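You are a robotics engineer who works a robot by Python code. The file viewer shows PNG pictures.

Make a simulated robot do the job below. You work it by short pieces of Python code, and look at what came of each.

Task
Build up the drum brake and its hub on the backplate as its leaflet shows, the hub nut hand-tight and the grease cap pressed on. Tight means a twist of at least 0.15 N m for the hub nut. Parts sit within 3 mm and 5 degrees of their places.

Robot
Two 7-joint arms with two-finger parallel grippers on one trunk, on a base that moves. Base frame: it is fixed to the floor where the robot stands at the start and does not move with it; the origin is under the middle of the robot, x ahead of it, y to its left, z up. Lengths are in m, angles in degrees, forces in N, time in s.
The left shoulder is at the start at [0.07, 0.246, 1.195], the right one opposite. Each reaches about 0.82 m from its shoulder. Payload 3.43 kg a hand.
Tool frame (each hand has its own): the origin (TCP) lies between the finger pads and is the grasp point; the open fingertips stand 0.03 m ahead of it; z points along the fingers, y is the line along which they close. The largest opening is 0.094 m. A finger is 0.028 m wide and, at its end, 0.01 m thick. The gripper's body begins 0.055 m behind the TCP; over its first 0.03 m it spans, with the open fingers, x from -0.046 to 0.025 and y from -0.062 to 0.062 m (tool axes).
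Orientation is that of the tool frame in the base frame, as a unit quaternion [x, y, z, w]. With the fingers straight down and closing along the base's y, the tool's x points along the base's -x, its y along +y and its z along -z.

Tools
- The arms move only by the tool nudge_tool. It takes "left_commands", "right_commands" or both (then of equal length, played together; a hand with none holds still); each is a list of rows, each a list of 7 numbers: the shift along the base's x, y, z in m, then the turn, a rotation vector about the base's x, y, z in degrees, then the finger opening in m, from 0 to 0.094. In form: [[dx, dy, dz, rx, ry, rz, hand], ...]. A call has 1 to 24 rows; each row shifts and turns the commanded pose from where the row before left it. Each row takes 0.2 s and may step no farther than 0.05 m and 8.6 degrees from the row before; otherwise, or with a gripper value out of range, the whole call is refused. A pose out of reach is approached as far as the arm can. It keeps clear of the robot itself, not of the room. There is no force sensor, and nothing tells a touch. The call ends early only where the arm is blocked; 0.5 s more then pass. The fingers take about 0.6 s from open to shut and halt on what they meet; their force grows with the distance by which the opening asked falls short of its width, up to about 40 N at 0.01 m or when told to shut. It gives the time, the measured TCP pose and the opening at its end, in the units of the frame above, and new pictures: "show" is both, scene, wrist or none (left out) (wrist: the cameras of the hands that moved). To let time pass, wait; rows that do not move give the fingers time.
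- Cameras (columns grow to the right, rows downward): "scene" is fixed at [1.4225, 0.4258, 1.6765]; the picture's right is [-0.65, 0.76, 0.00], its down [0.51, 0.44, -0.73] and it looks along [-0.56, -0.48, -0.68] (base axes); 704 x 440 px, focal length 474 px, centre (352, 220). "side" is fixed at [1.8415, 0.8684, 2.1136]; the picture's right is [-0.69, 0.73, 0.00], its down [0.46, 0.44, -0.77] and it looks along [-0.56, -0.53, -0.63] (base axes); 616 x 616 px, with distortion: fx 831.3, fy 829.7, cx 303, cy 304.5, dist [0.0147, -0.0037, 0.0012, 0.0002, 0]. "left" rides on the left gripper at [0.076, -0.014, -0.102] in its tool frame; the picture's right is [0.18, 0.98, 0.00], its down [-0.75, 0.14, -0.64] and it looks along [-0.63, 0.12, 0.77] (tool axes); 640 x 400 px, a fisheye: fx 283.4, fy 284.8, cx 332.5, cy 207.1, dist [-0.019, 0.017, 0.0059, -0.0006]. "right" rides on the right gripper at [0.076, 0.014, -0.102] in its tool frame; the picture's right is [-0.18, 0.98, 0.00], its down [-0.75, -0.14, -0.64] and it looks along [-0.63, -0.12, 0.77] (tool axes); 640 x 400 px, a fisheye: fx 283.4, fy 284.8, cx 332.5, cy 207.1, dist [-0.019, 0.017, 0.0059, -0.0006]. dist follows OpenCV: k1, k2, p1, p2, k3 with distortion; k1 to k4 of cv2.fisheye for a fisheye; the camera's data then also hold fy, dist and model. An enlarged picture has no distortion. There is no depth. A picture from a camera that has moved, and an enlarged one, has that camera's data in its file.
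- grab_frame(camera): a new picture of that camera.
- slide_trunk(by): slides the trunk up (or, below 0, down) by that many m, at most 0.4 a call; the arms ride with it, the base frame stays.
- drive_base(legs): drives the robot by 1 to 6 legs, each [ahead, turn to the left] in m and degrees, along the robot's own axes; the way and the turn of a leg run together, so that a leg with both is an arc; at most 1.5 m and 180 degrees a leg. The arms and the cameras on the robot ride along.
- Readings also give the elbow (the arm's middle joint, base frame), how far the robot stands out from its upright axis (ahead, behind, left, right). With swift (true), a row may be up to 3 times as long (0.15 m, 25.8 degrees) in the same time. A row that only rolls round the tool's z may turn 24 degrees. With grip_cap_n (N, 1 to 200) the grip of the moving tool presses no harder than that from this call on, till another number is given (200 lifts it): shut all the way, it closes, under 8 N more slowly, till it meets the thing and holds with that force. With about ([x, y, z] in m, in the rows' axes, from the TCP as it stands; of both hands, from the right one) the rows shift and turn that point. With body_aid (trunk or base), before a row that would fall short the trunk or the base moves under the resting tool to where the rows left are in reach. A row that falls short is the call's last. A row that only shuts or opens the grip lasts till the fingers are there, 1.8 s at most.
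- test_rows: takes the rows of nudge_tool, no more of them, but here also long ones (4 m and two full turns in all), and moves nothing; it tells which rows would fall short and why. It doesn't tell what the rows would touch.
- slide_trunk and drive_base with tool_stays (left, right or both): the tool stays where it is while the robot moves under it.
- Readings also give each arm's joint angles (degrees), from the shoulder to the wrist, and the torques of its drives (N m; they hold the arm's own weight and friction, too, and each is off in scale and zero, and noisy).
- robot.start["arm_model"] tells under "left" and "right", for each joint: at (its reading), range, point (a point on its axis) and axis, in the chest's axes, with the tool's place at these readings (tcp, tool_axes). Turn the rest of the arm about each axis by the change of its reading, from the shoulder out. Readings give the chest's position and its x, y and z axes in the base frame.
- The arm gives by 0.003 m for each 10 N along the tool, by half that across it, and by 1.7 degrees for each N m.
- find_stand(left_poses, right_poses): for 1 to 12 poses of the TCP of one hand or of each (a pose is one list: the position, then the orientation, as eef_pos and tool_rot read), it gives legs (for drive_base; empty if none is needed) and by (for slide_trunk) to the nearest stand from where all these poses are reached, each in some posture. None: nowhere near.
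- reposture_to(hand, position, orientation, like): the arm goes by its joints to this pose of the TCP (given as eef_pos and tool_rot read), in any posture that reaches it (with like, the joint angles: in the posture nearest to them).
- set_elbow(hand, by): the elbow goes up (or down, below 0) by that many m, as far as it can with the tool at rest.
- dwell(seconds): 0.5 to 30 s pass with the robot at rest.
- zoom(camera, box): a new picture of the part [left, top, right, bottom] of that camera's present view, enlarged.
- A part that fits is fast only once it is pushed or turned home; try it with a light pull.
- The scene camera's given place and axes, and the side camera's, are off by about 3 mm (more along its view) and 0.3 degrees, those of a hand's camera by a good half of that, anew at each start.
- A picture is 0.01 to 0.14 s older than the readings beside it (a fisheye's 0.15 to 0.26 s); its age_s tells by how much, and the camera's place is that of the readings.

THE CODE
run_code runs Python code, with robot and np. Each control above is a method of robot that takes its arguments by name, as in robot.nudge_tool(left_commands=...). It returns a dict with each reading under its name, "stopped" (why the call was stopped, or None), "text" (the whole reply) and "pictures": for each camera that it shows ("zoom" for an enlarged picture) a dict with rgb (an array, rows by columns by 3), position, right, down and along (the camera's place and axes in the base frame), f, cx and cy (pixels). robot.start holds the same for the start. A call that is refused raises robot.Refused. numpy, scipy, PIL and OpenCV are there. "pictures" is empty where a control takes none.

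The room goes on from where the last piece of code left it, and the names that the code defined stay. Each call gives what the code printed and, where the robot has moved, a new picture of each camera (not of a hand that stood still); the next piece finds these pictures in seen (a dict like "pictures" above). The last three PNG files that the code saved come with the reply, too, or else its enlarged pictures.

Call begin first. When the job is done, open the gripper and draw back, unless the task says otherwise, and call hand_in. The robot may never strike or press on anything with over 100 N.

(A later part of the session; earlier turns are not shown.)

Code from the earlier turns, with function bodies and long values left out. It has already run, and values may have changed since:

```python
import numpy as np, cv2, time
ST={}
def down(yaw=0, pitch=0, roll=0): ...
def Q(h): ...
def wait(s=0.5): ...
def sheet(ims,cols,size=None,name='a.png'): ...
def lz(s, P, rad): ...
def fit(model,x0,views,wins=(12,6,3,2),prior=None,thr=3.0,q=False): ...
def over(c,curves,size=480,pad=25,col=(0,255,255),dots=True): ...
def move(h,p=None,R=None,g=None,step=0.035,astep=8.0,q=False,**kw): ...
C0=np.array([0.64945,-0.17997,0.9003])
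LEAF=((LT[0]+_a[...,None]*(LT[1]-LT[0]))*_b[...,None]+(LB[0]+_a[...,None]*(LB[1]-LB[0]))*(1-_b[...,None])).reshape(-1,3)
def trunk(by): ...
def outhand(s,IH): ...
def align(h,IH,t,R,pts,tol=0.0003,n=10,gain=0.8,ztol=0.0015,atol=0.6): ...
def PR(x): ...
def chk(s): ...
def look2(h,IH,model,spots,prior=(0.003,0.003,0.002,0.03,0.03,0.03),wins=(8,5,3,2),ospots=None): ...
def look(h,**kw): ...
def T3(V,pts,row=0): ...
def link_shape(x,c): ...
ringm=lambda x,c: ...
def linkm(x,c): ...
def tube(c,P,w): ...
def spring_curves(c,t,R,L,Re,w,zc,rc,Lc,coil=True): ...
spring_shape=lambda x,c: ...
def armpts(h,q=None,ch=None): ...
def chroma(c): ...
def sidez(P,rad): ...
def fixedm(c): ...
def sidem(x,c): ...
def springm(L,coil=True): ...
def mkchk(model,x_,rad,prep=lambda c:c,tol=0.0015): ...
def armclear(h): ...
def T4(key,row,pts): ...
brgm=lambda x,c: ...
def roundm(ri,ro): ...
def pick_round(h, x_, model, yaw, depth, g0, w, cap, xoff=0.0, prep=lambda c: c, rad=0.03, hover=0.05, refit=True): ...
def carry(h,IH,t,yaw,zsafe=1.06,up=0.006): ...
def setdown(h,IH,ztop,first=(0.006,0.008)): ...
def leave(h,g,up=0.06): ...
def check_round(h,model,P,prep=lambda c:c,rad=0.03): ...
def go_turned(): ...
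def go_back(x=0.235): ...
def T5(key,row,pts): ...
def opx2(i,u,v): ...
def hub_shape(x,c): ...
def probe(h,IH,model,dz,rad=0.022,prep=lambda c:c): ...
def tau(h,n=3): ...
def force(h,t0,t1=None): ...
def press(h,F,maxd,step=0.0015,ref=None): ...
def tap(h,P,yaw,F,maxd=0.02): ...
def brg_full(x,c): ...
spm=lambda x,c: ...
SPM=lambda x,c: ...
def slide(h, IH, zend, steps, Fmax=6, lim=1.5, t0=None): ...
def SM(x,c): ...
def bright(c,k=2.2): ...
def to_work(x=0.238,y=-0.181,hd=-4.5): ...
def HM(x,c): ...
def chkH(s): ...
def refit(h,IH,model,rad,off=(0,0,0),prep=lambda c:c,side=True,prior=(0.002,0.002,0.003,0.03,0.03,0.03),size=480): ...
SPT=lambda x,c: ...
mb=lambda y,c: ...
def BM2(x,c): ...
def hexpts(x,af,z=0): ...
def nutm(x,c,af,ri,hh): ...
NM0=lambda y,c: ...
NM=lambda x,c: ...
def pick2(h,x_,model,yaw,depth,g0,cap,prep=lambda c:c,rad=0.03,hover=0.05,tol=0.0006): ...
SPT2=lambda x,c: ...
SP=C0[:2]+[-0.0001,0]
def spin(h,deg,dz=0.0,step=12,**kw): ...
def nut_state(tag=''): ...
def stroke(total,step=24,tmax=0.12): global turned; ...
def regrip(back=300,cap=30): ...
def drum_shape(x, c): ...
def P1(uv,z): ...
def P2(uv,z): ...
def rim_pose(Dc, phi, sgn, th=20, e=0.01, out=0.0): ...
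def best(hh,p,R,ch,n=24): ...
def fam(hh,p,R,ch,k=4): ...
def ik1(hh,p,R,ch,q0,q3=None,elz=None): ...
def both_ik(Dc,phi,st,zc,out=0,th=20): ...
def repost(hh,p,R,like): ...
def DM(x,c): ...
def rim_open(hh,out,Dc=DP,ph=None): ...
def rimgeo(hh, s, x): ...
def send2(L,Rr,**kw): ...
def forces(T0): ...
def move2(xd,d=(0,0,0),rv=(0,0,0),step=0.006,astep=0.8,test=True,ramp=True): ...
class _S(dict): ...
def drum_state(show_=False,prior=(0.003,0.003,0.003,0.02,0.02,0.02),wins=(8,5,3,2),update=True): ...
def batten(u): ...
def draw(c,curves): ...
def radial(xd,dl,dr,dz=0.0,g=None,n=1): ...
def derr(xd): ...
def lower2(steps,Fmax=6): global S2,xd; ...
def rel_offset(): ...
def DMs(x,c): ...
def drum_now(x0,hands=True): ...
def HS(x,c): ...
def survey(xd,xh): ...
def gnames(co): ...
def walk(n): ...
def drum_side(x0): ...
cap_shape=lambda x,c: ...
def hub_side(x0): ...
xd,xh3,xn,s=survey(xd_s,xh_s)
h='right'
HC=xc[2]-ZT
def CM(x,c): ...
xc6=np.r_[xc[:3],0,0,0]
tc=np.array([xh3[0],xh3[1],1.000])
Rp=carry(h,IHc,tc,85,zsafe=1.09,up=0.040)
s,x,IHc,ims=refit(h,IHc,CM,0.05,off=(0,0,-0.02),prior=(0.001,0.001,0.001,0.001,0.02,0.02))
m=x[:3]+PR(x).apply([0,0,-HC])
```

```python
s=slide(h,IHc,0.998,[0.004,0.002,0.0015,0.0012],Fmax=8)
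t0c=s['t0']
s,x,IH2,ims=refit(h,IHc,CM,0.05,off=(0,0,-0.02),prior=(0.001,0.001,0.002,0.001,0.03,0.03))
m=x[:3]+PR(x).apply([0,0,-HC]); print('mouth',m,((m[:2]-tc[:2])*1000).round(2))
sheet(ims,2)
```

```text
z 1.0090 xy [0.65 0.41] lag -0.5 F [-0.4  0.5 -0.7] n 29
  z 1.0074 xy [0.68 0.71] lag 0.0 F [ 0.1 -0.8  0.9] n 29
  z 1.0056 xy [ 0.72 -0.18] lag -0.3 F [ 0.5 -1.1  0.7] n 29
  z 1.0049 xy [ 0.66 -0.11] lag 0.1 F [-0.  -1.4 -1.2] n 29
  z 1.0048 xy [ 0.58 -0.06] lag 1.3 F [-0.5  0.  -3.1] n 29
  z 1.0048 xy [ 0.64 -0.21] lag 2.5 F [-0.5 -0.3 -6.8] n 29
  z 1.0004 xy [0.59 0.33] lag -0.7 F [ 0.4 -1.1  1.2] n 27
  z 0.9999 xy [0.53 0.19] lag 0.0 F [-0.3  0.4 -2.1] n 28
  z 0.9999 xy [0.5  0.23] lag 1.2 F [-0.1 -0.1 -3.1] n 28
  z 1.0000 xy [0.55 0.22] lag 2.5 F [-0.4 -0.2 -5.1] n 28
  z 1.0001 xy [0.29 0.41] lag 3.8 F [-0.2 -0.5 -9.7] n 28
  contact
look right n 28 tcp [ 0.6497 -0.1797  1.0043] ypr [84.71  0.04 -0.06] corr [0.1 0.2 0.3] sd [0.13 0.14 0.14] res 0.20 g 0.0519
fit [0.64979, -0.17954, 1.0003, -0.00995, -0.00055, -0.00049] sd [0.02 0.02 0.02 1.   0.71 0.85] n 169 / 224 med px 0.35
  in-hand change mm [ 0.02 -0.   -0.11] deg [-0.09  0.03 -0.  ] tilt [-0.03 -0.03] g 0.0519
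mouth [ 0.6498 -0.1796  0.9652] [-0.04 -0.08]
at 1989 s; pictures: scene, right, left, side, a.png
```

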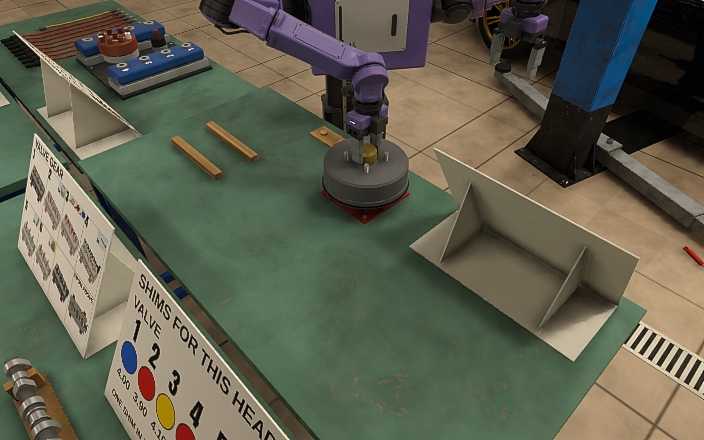

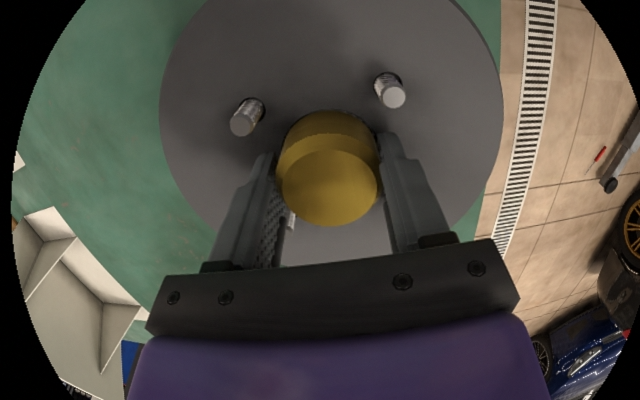

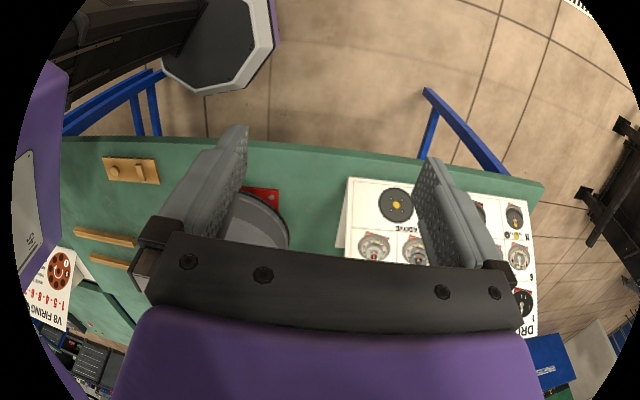

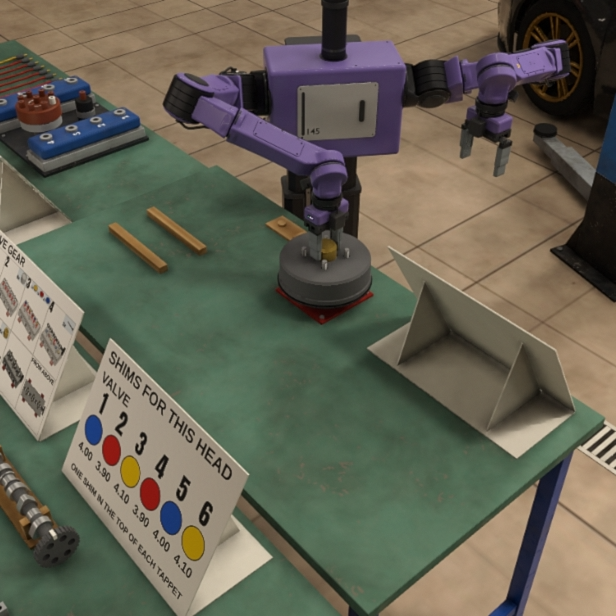

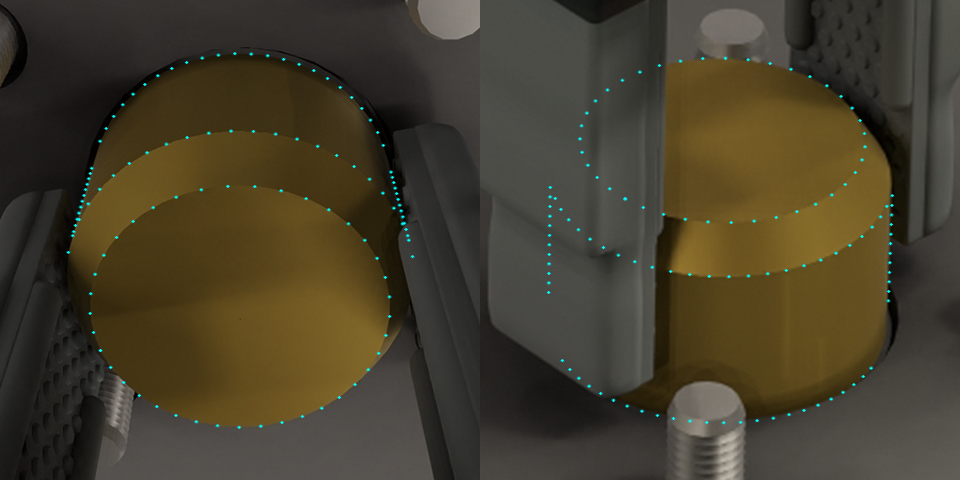

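```python
def capz():
    s=look(h,q=True); x0=outhand(s,IHc); P=x0[:3]+[0,0,-0.015]
    V=[lz(s,P,0.045),sidez(P,0.05)]
    x=fit(lambda x,c:CM(x,c)[:2],x0,V,wins=(8,4,2),prior=[0.001,0.001,0.002,0.001,0.02,0.02],thr=2,q=True)
    f=force(h,t0c,tau(h,2))
    print('  hand-cap z %.4f cap z %.4f xy'%(x0[2],x[2]),((x[:2]-tc[:2])*1000).round(2),'tilt',np.degrees(x[4:]).round(2),'F',f.round(1),'trunk',ST['trunk travel left (down, up)'])
    return x,f
x,f=capz()
tot=0
for i in range(4):
    trunk(-0.0012); tot+=0.0012; x,f=capz()
    if -f[2]>17: break
print('tot',tot)
```

```text
hand-cap z 1.0002 cap z 1.0003 xy [-0.09 -0.04] tilt [-0.03 -0.08] F [-0.2 -0.7 -9.7] trunk [-0.793, 0.047]
  hand-cap z 1.0002 cap z 1.0003 xy [-0.07 -0.02] tilt [-0.08 -0.1 ] F [  0.3  -1.7 -10.8] trunk [-0.792, 0.048]
  hand-cap z 1.0002 cap z 1.0002 xy [-0.08 -0.12] tilt [-0.05 -0.09] F [  0.2  -1.5 -13.1] trunk [-0.791, 0.049]
  hand-cap z 1.0003 cap z 1.0003 xy [-0.06  0.01] tilt [-0.1  -0.09] F [ -0.1  -1.5 -14.9] trunk [-0.79, 0.05]
  hand-cap z 1.0001 cap z 1.0002 xy [-0.16 -0.11] tilt [-0.1  -0.15] F [ -0.4  -1.1 -19.4] trunk [-0.788, 0.052]
tot 0.0048
at 1999 s; pictures: scene, left, side
```

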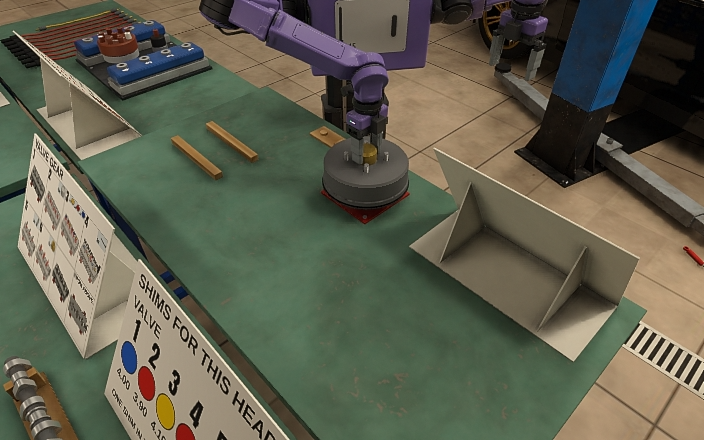

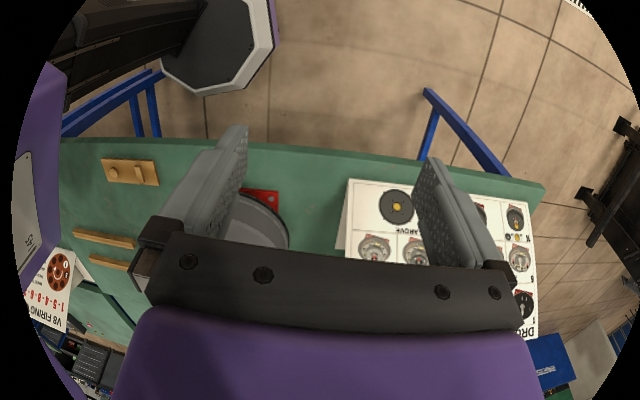

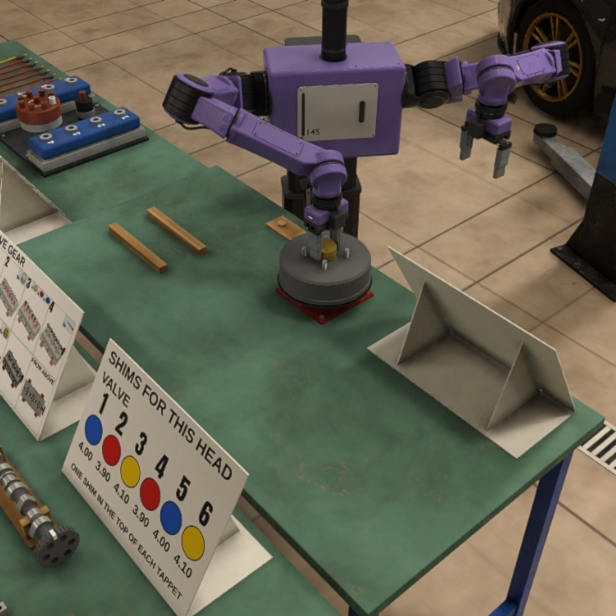

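```python
trunk(0.0075); x,f=capz(); up=0.0075
for i in range(5):
    trunk(0.001); up+=0.001; x,f=capz(); print('   up',round(up*1000,1))
    if f[2]>3.0 or x[2]>1.0012: break
```

```text
hand-cap z 1.0002 cap z 1.0002 xy [-0.04 -0.05] tilt [-0.07 -0.06] F [ 1.6 -1.9 -3.4] trunk [-0.796, 0.044]
  hand-cap z 1.0002 cap z 1.0003 xy [ 0.03 -0.06] tilt [-0.07 -0.04] F [ 1.5 -1.8 -1.2] trunk [-0.797, 0.043]
   up 8.5
  hand-cap z 1.0001 cap z 1.0002 xy [-0.05 -0.01] tilt [-0.15 -0.08] F [0.5 1.3 1.7] trunk [-0.798, 0.042]
   up 9.5
  hand-cap z 1.0001 cap z 1.0002 xy [ 0.01 -0.06] tilt [-0.1  -0.09] F [ 2.4 -0.7  4.5] trunk [-0.799, 0.041]
   up 10.5
at 2008 s; pictures: scene, left, side
```

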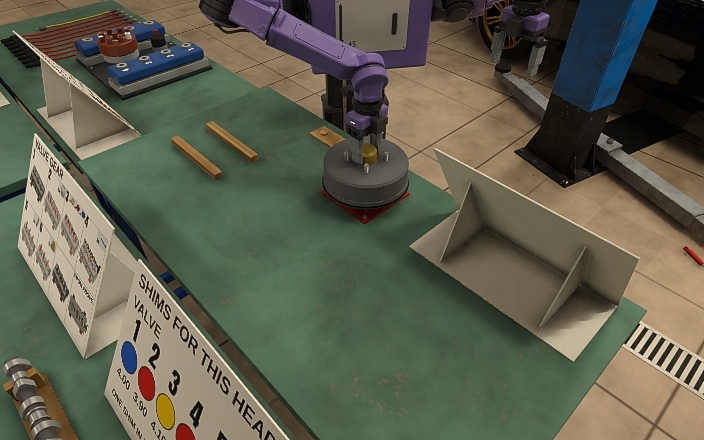

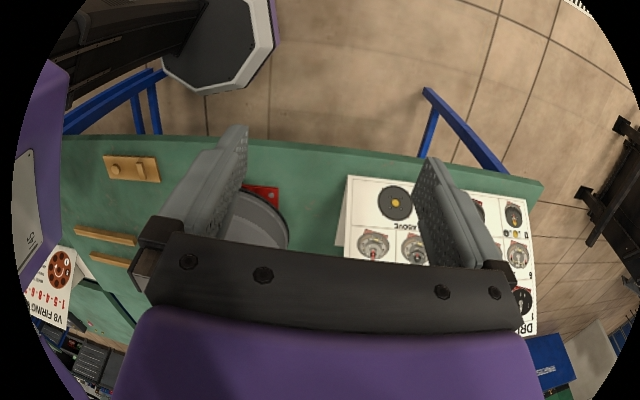

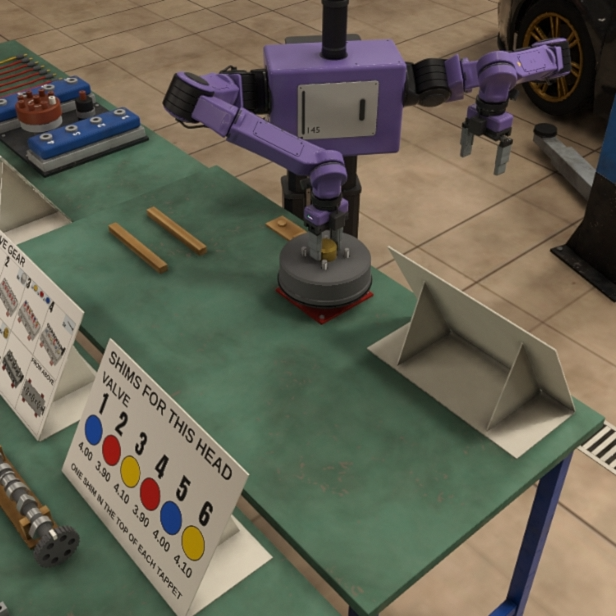

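```python
trunk(-0.004); trunk(-0.004); x,f=capz()
trunk(0.0055); x,f=capz()
leave(h,0.074,up=0.05)
s=look(h); print(s['p'])
move(h,[0.665,-0.20,1.10],down(110),step=0.02)
s=look(h)
P=np.array([tc[0],tc[1],0.985]); V=[lz(s,P,0.05),sidez(P,0.05)]
xf=fit(lambda x,c:CM(x,c)[:2]+CM(x,c)[3:],np.r_[tc,0,0,0],V,wins=(8,4,2),prior=[0.002,0.002,0.003,0.001,0.05,0.05],thr=2)
print('cap',xf[:3],((xf[:2]-tc[:2])*1000).round(2),((xf[:2]-C0[:2])*1000).round(2),np.degrees(xf[4:]).round(2))
sheet([over(k,CM(xf,k)[:2],600,pad=90) for k in V],2)
```

```text
hand-cap z 1.0001 cap z 1.0002 xy [-0.03 -0.14] tilt [-0.06 -0.16] F [  1.   -1.5 -12. ] trunk [-0.791, 0.049]
  hand-cap z 1.0001 cap z 1.0002 xy [ 0.01 -0.12] tilt [-0.06 -0.08] F [ 1.6 -1.2 -3.4] trunk [-0.796, 0.044]
right grip 0.0739
right grip 0.0941
look right n 17 tcp [ 0.6513 -0.1783  1.0938] ypr [84.68  0.11  0.06] corr [ 0.2 -0.9  0.4] sd [0.24 0.25 0.18] res 0.25 g 0.0941
[ 0.6513 -0.1783  1.0938]
right pos [ 0.6647 -0.2005  1.1016] ypr [110.2   -0.09  -0.07] err [-0.3 -0.5  1.6] g 0.0941 q [120  36  64 115 -45 -88  38] el [ 0.81 -0.49  1.37]
look right n 31 tcp [ 0.6648 -0.2016  1.1012] ypr [110.14  -0.3   -0.21] corr [ 0.3 -0.6 -1.1] sd [0.17 0.2  0.11] res 0.23 g 0.0941
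fit [0.64972, -0.17959, 1.00017, -0.0, -0.00618, -0.00359] sd [0.02 0.02 0.02 1.   1.15 1.16] n 171 / 176 med px 0.55
cap [ 0.6497 -0.1796  1.0002] [-0.14 -0.1 ] [0.27 0.38] [-0.35 -0.21]
at 2020 s; pictures: scene, right, left, side, a.png
```

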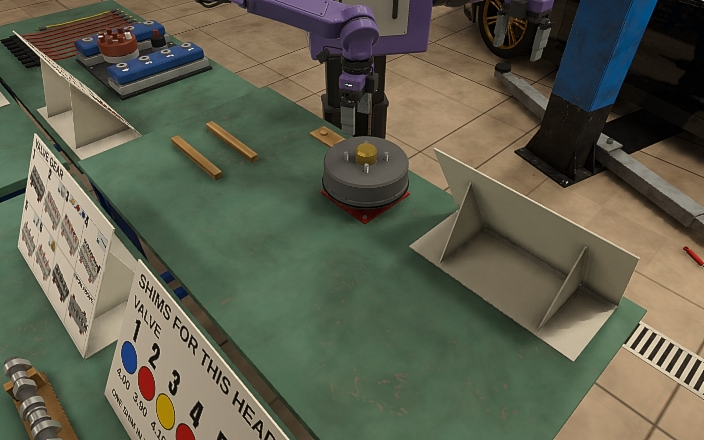

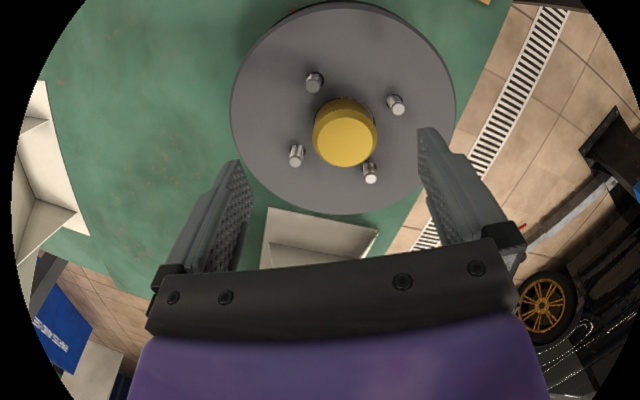

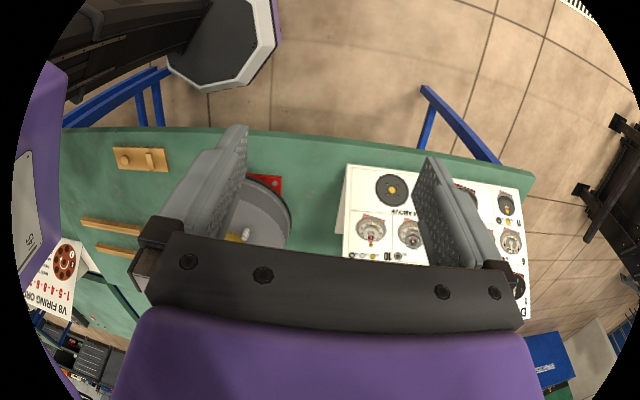

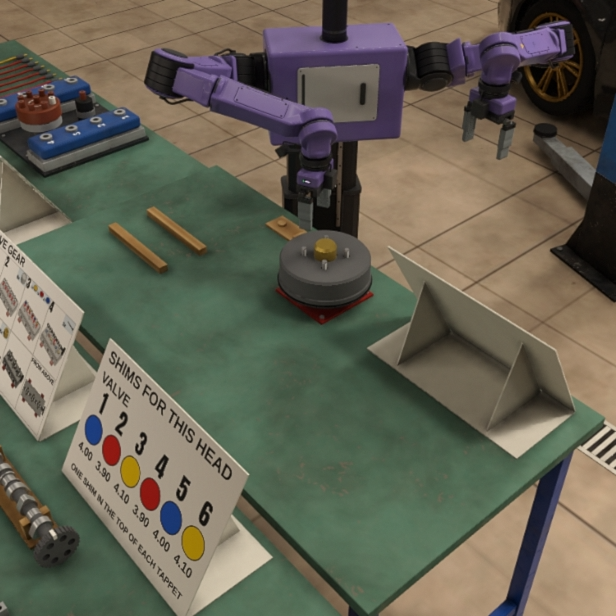

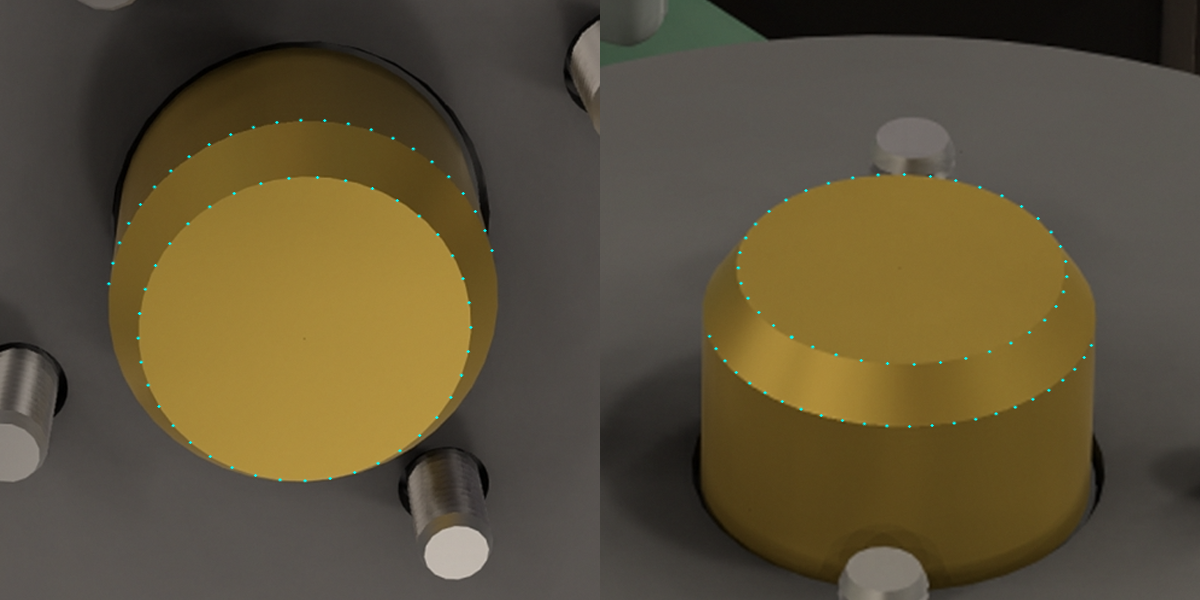

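```python
V=[lz(s,np.r_[SP,0.965],0.12),sidez(np.r_[SP,0.95],0.13)]
xd2=fit(DMs,xd,V,wins=(8,4,2),prior=[0.002,0.002,0.002,0.03,0.02,0.02],thr=1.5,q=True)
print('drum xy',((xd2[:2]-C0[:2])*1000).round(2),'z %.4f'%xd2[2],'yaw %.2f'%(np.degrees(xd2[3])%90),'tilt',np.degrees(xd2[4:]).round(2))
move(h,[0.665,-0.20,1.17],step=0.02,q=True)
move(h,[0.74,-0.45,1.20],down(70),step=0.03)
wait(2)
print(type(LEAF), getattr(LEAF,'shape',None) if not isinstance(LEAF,(dict,list,tuple)) else (list(LEAF.keys()) if isinstance(LEAF,dict) else len(LEAF)))
from PIL import Image
Image.fromarray(sidez(np.r_[SP,0.93],0.19)['rgb']).save('final_side.png')
import os,glob
print(sorted(glob.glob('*.png')))
```

```text
drum xy [-0.09  0.27] z 0.9669 yaw 39.22 tilt [0.11 0.06]
right pos [ 0.7375 -0.4517  1.1997] ypr [70.37  0.36  0.31] err [-2.5 -1.7 -0.3] g 0.0941 q [ 151   98   62  144   -4 -151   96] el [ 0.79 -0.75  1.24]
<class 'numpy.ndarray'> (450, 3)
['a.png', 'b.png', 'c.png', 'final_side.png']
at 2025 s; pictures: scene, right, side, final_side.png
```

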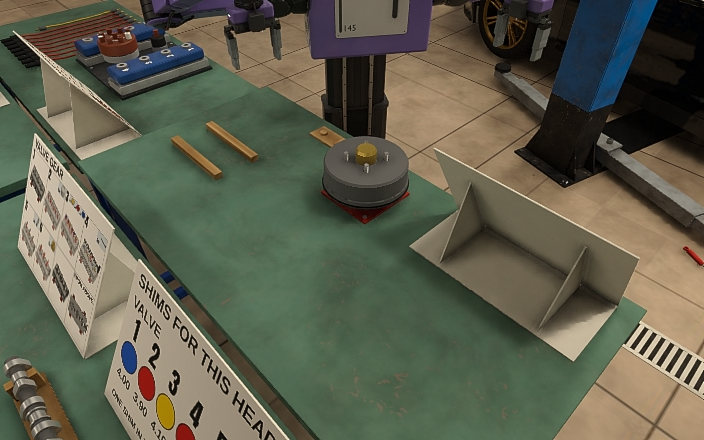

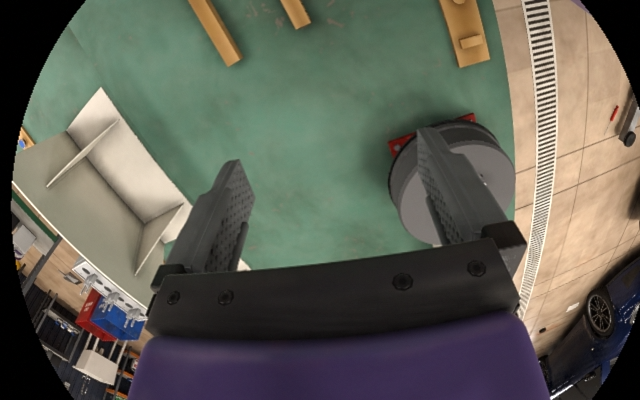

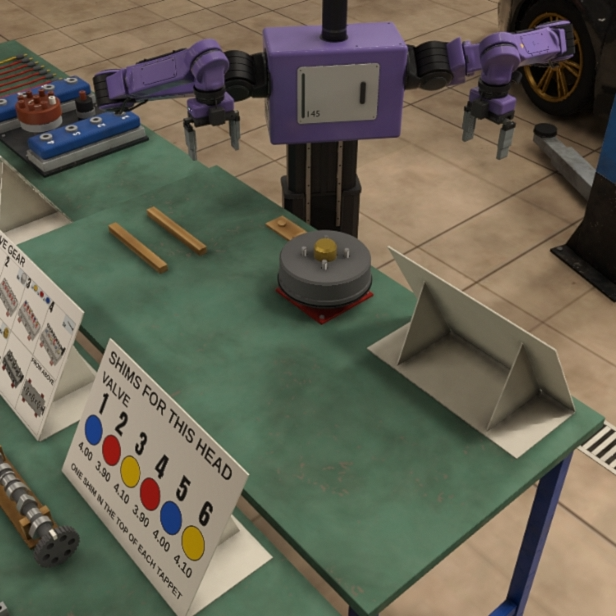

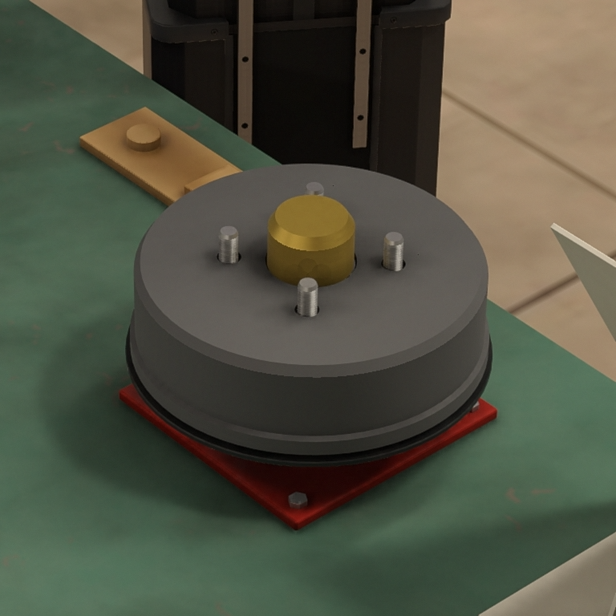

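```python
a=robot.start['pictures']['scene']['rgb']; b=robot.grab_frame(camera='scene')['pictures']['scene']['rgb']
Image.fromarray(np.vstack([a,b])).save('cmp.png')
print(ST['stopped'],ST['right_grip_width'],ST['left_grip_width'],ST['right_eef_pos'],ST['left_eef_pos'])
```

```text
None 0.0941 0.0941 [0.7385, -0.4493, 1.1983] [0.333, 0.0132, 1.2254]
at 2025 s; pictures: cmp.png
```

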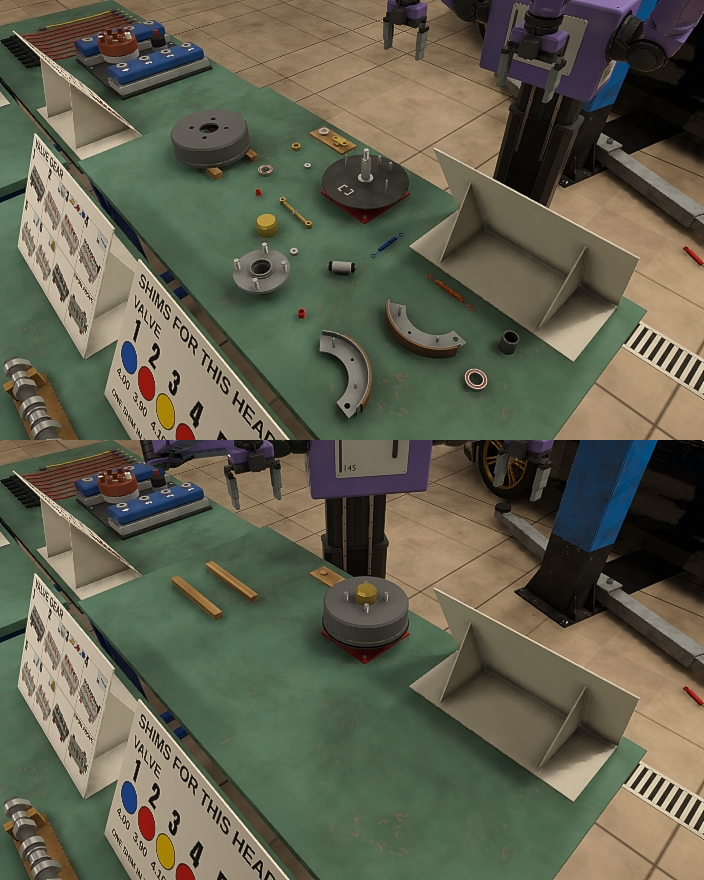

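Request:
hand_in()

```text
Handed in.
```

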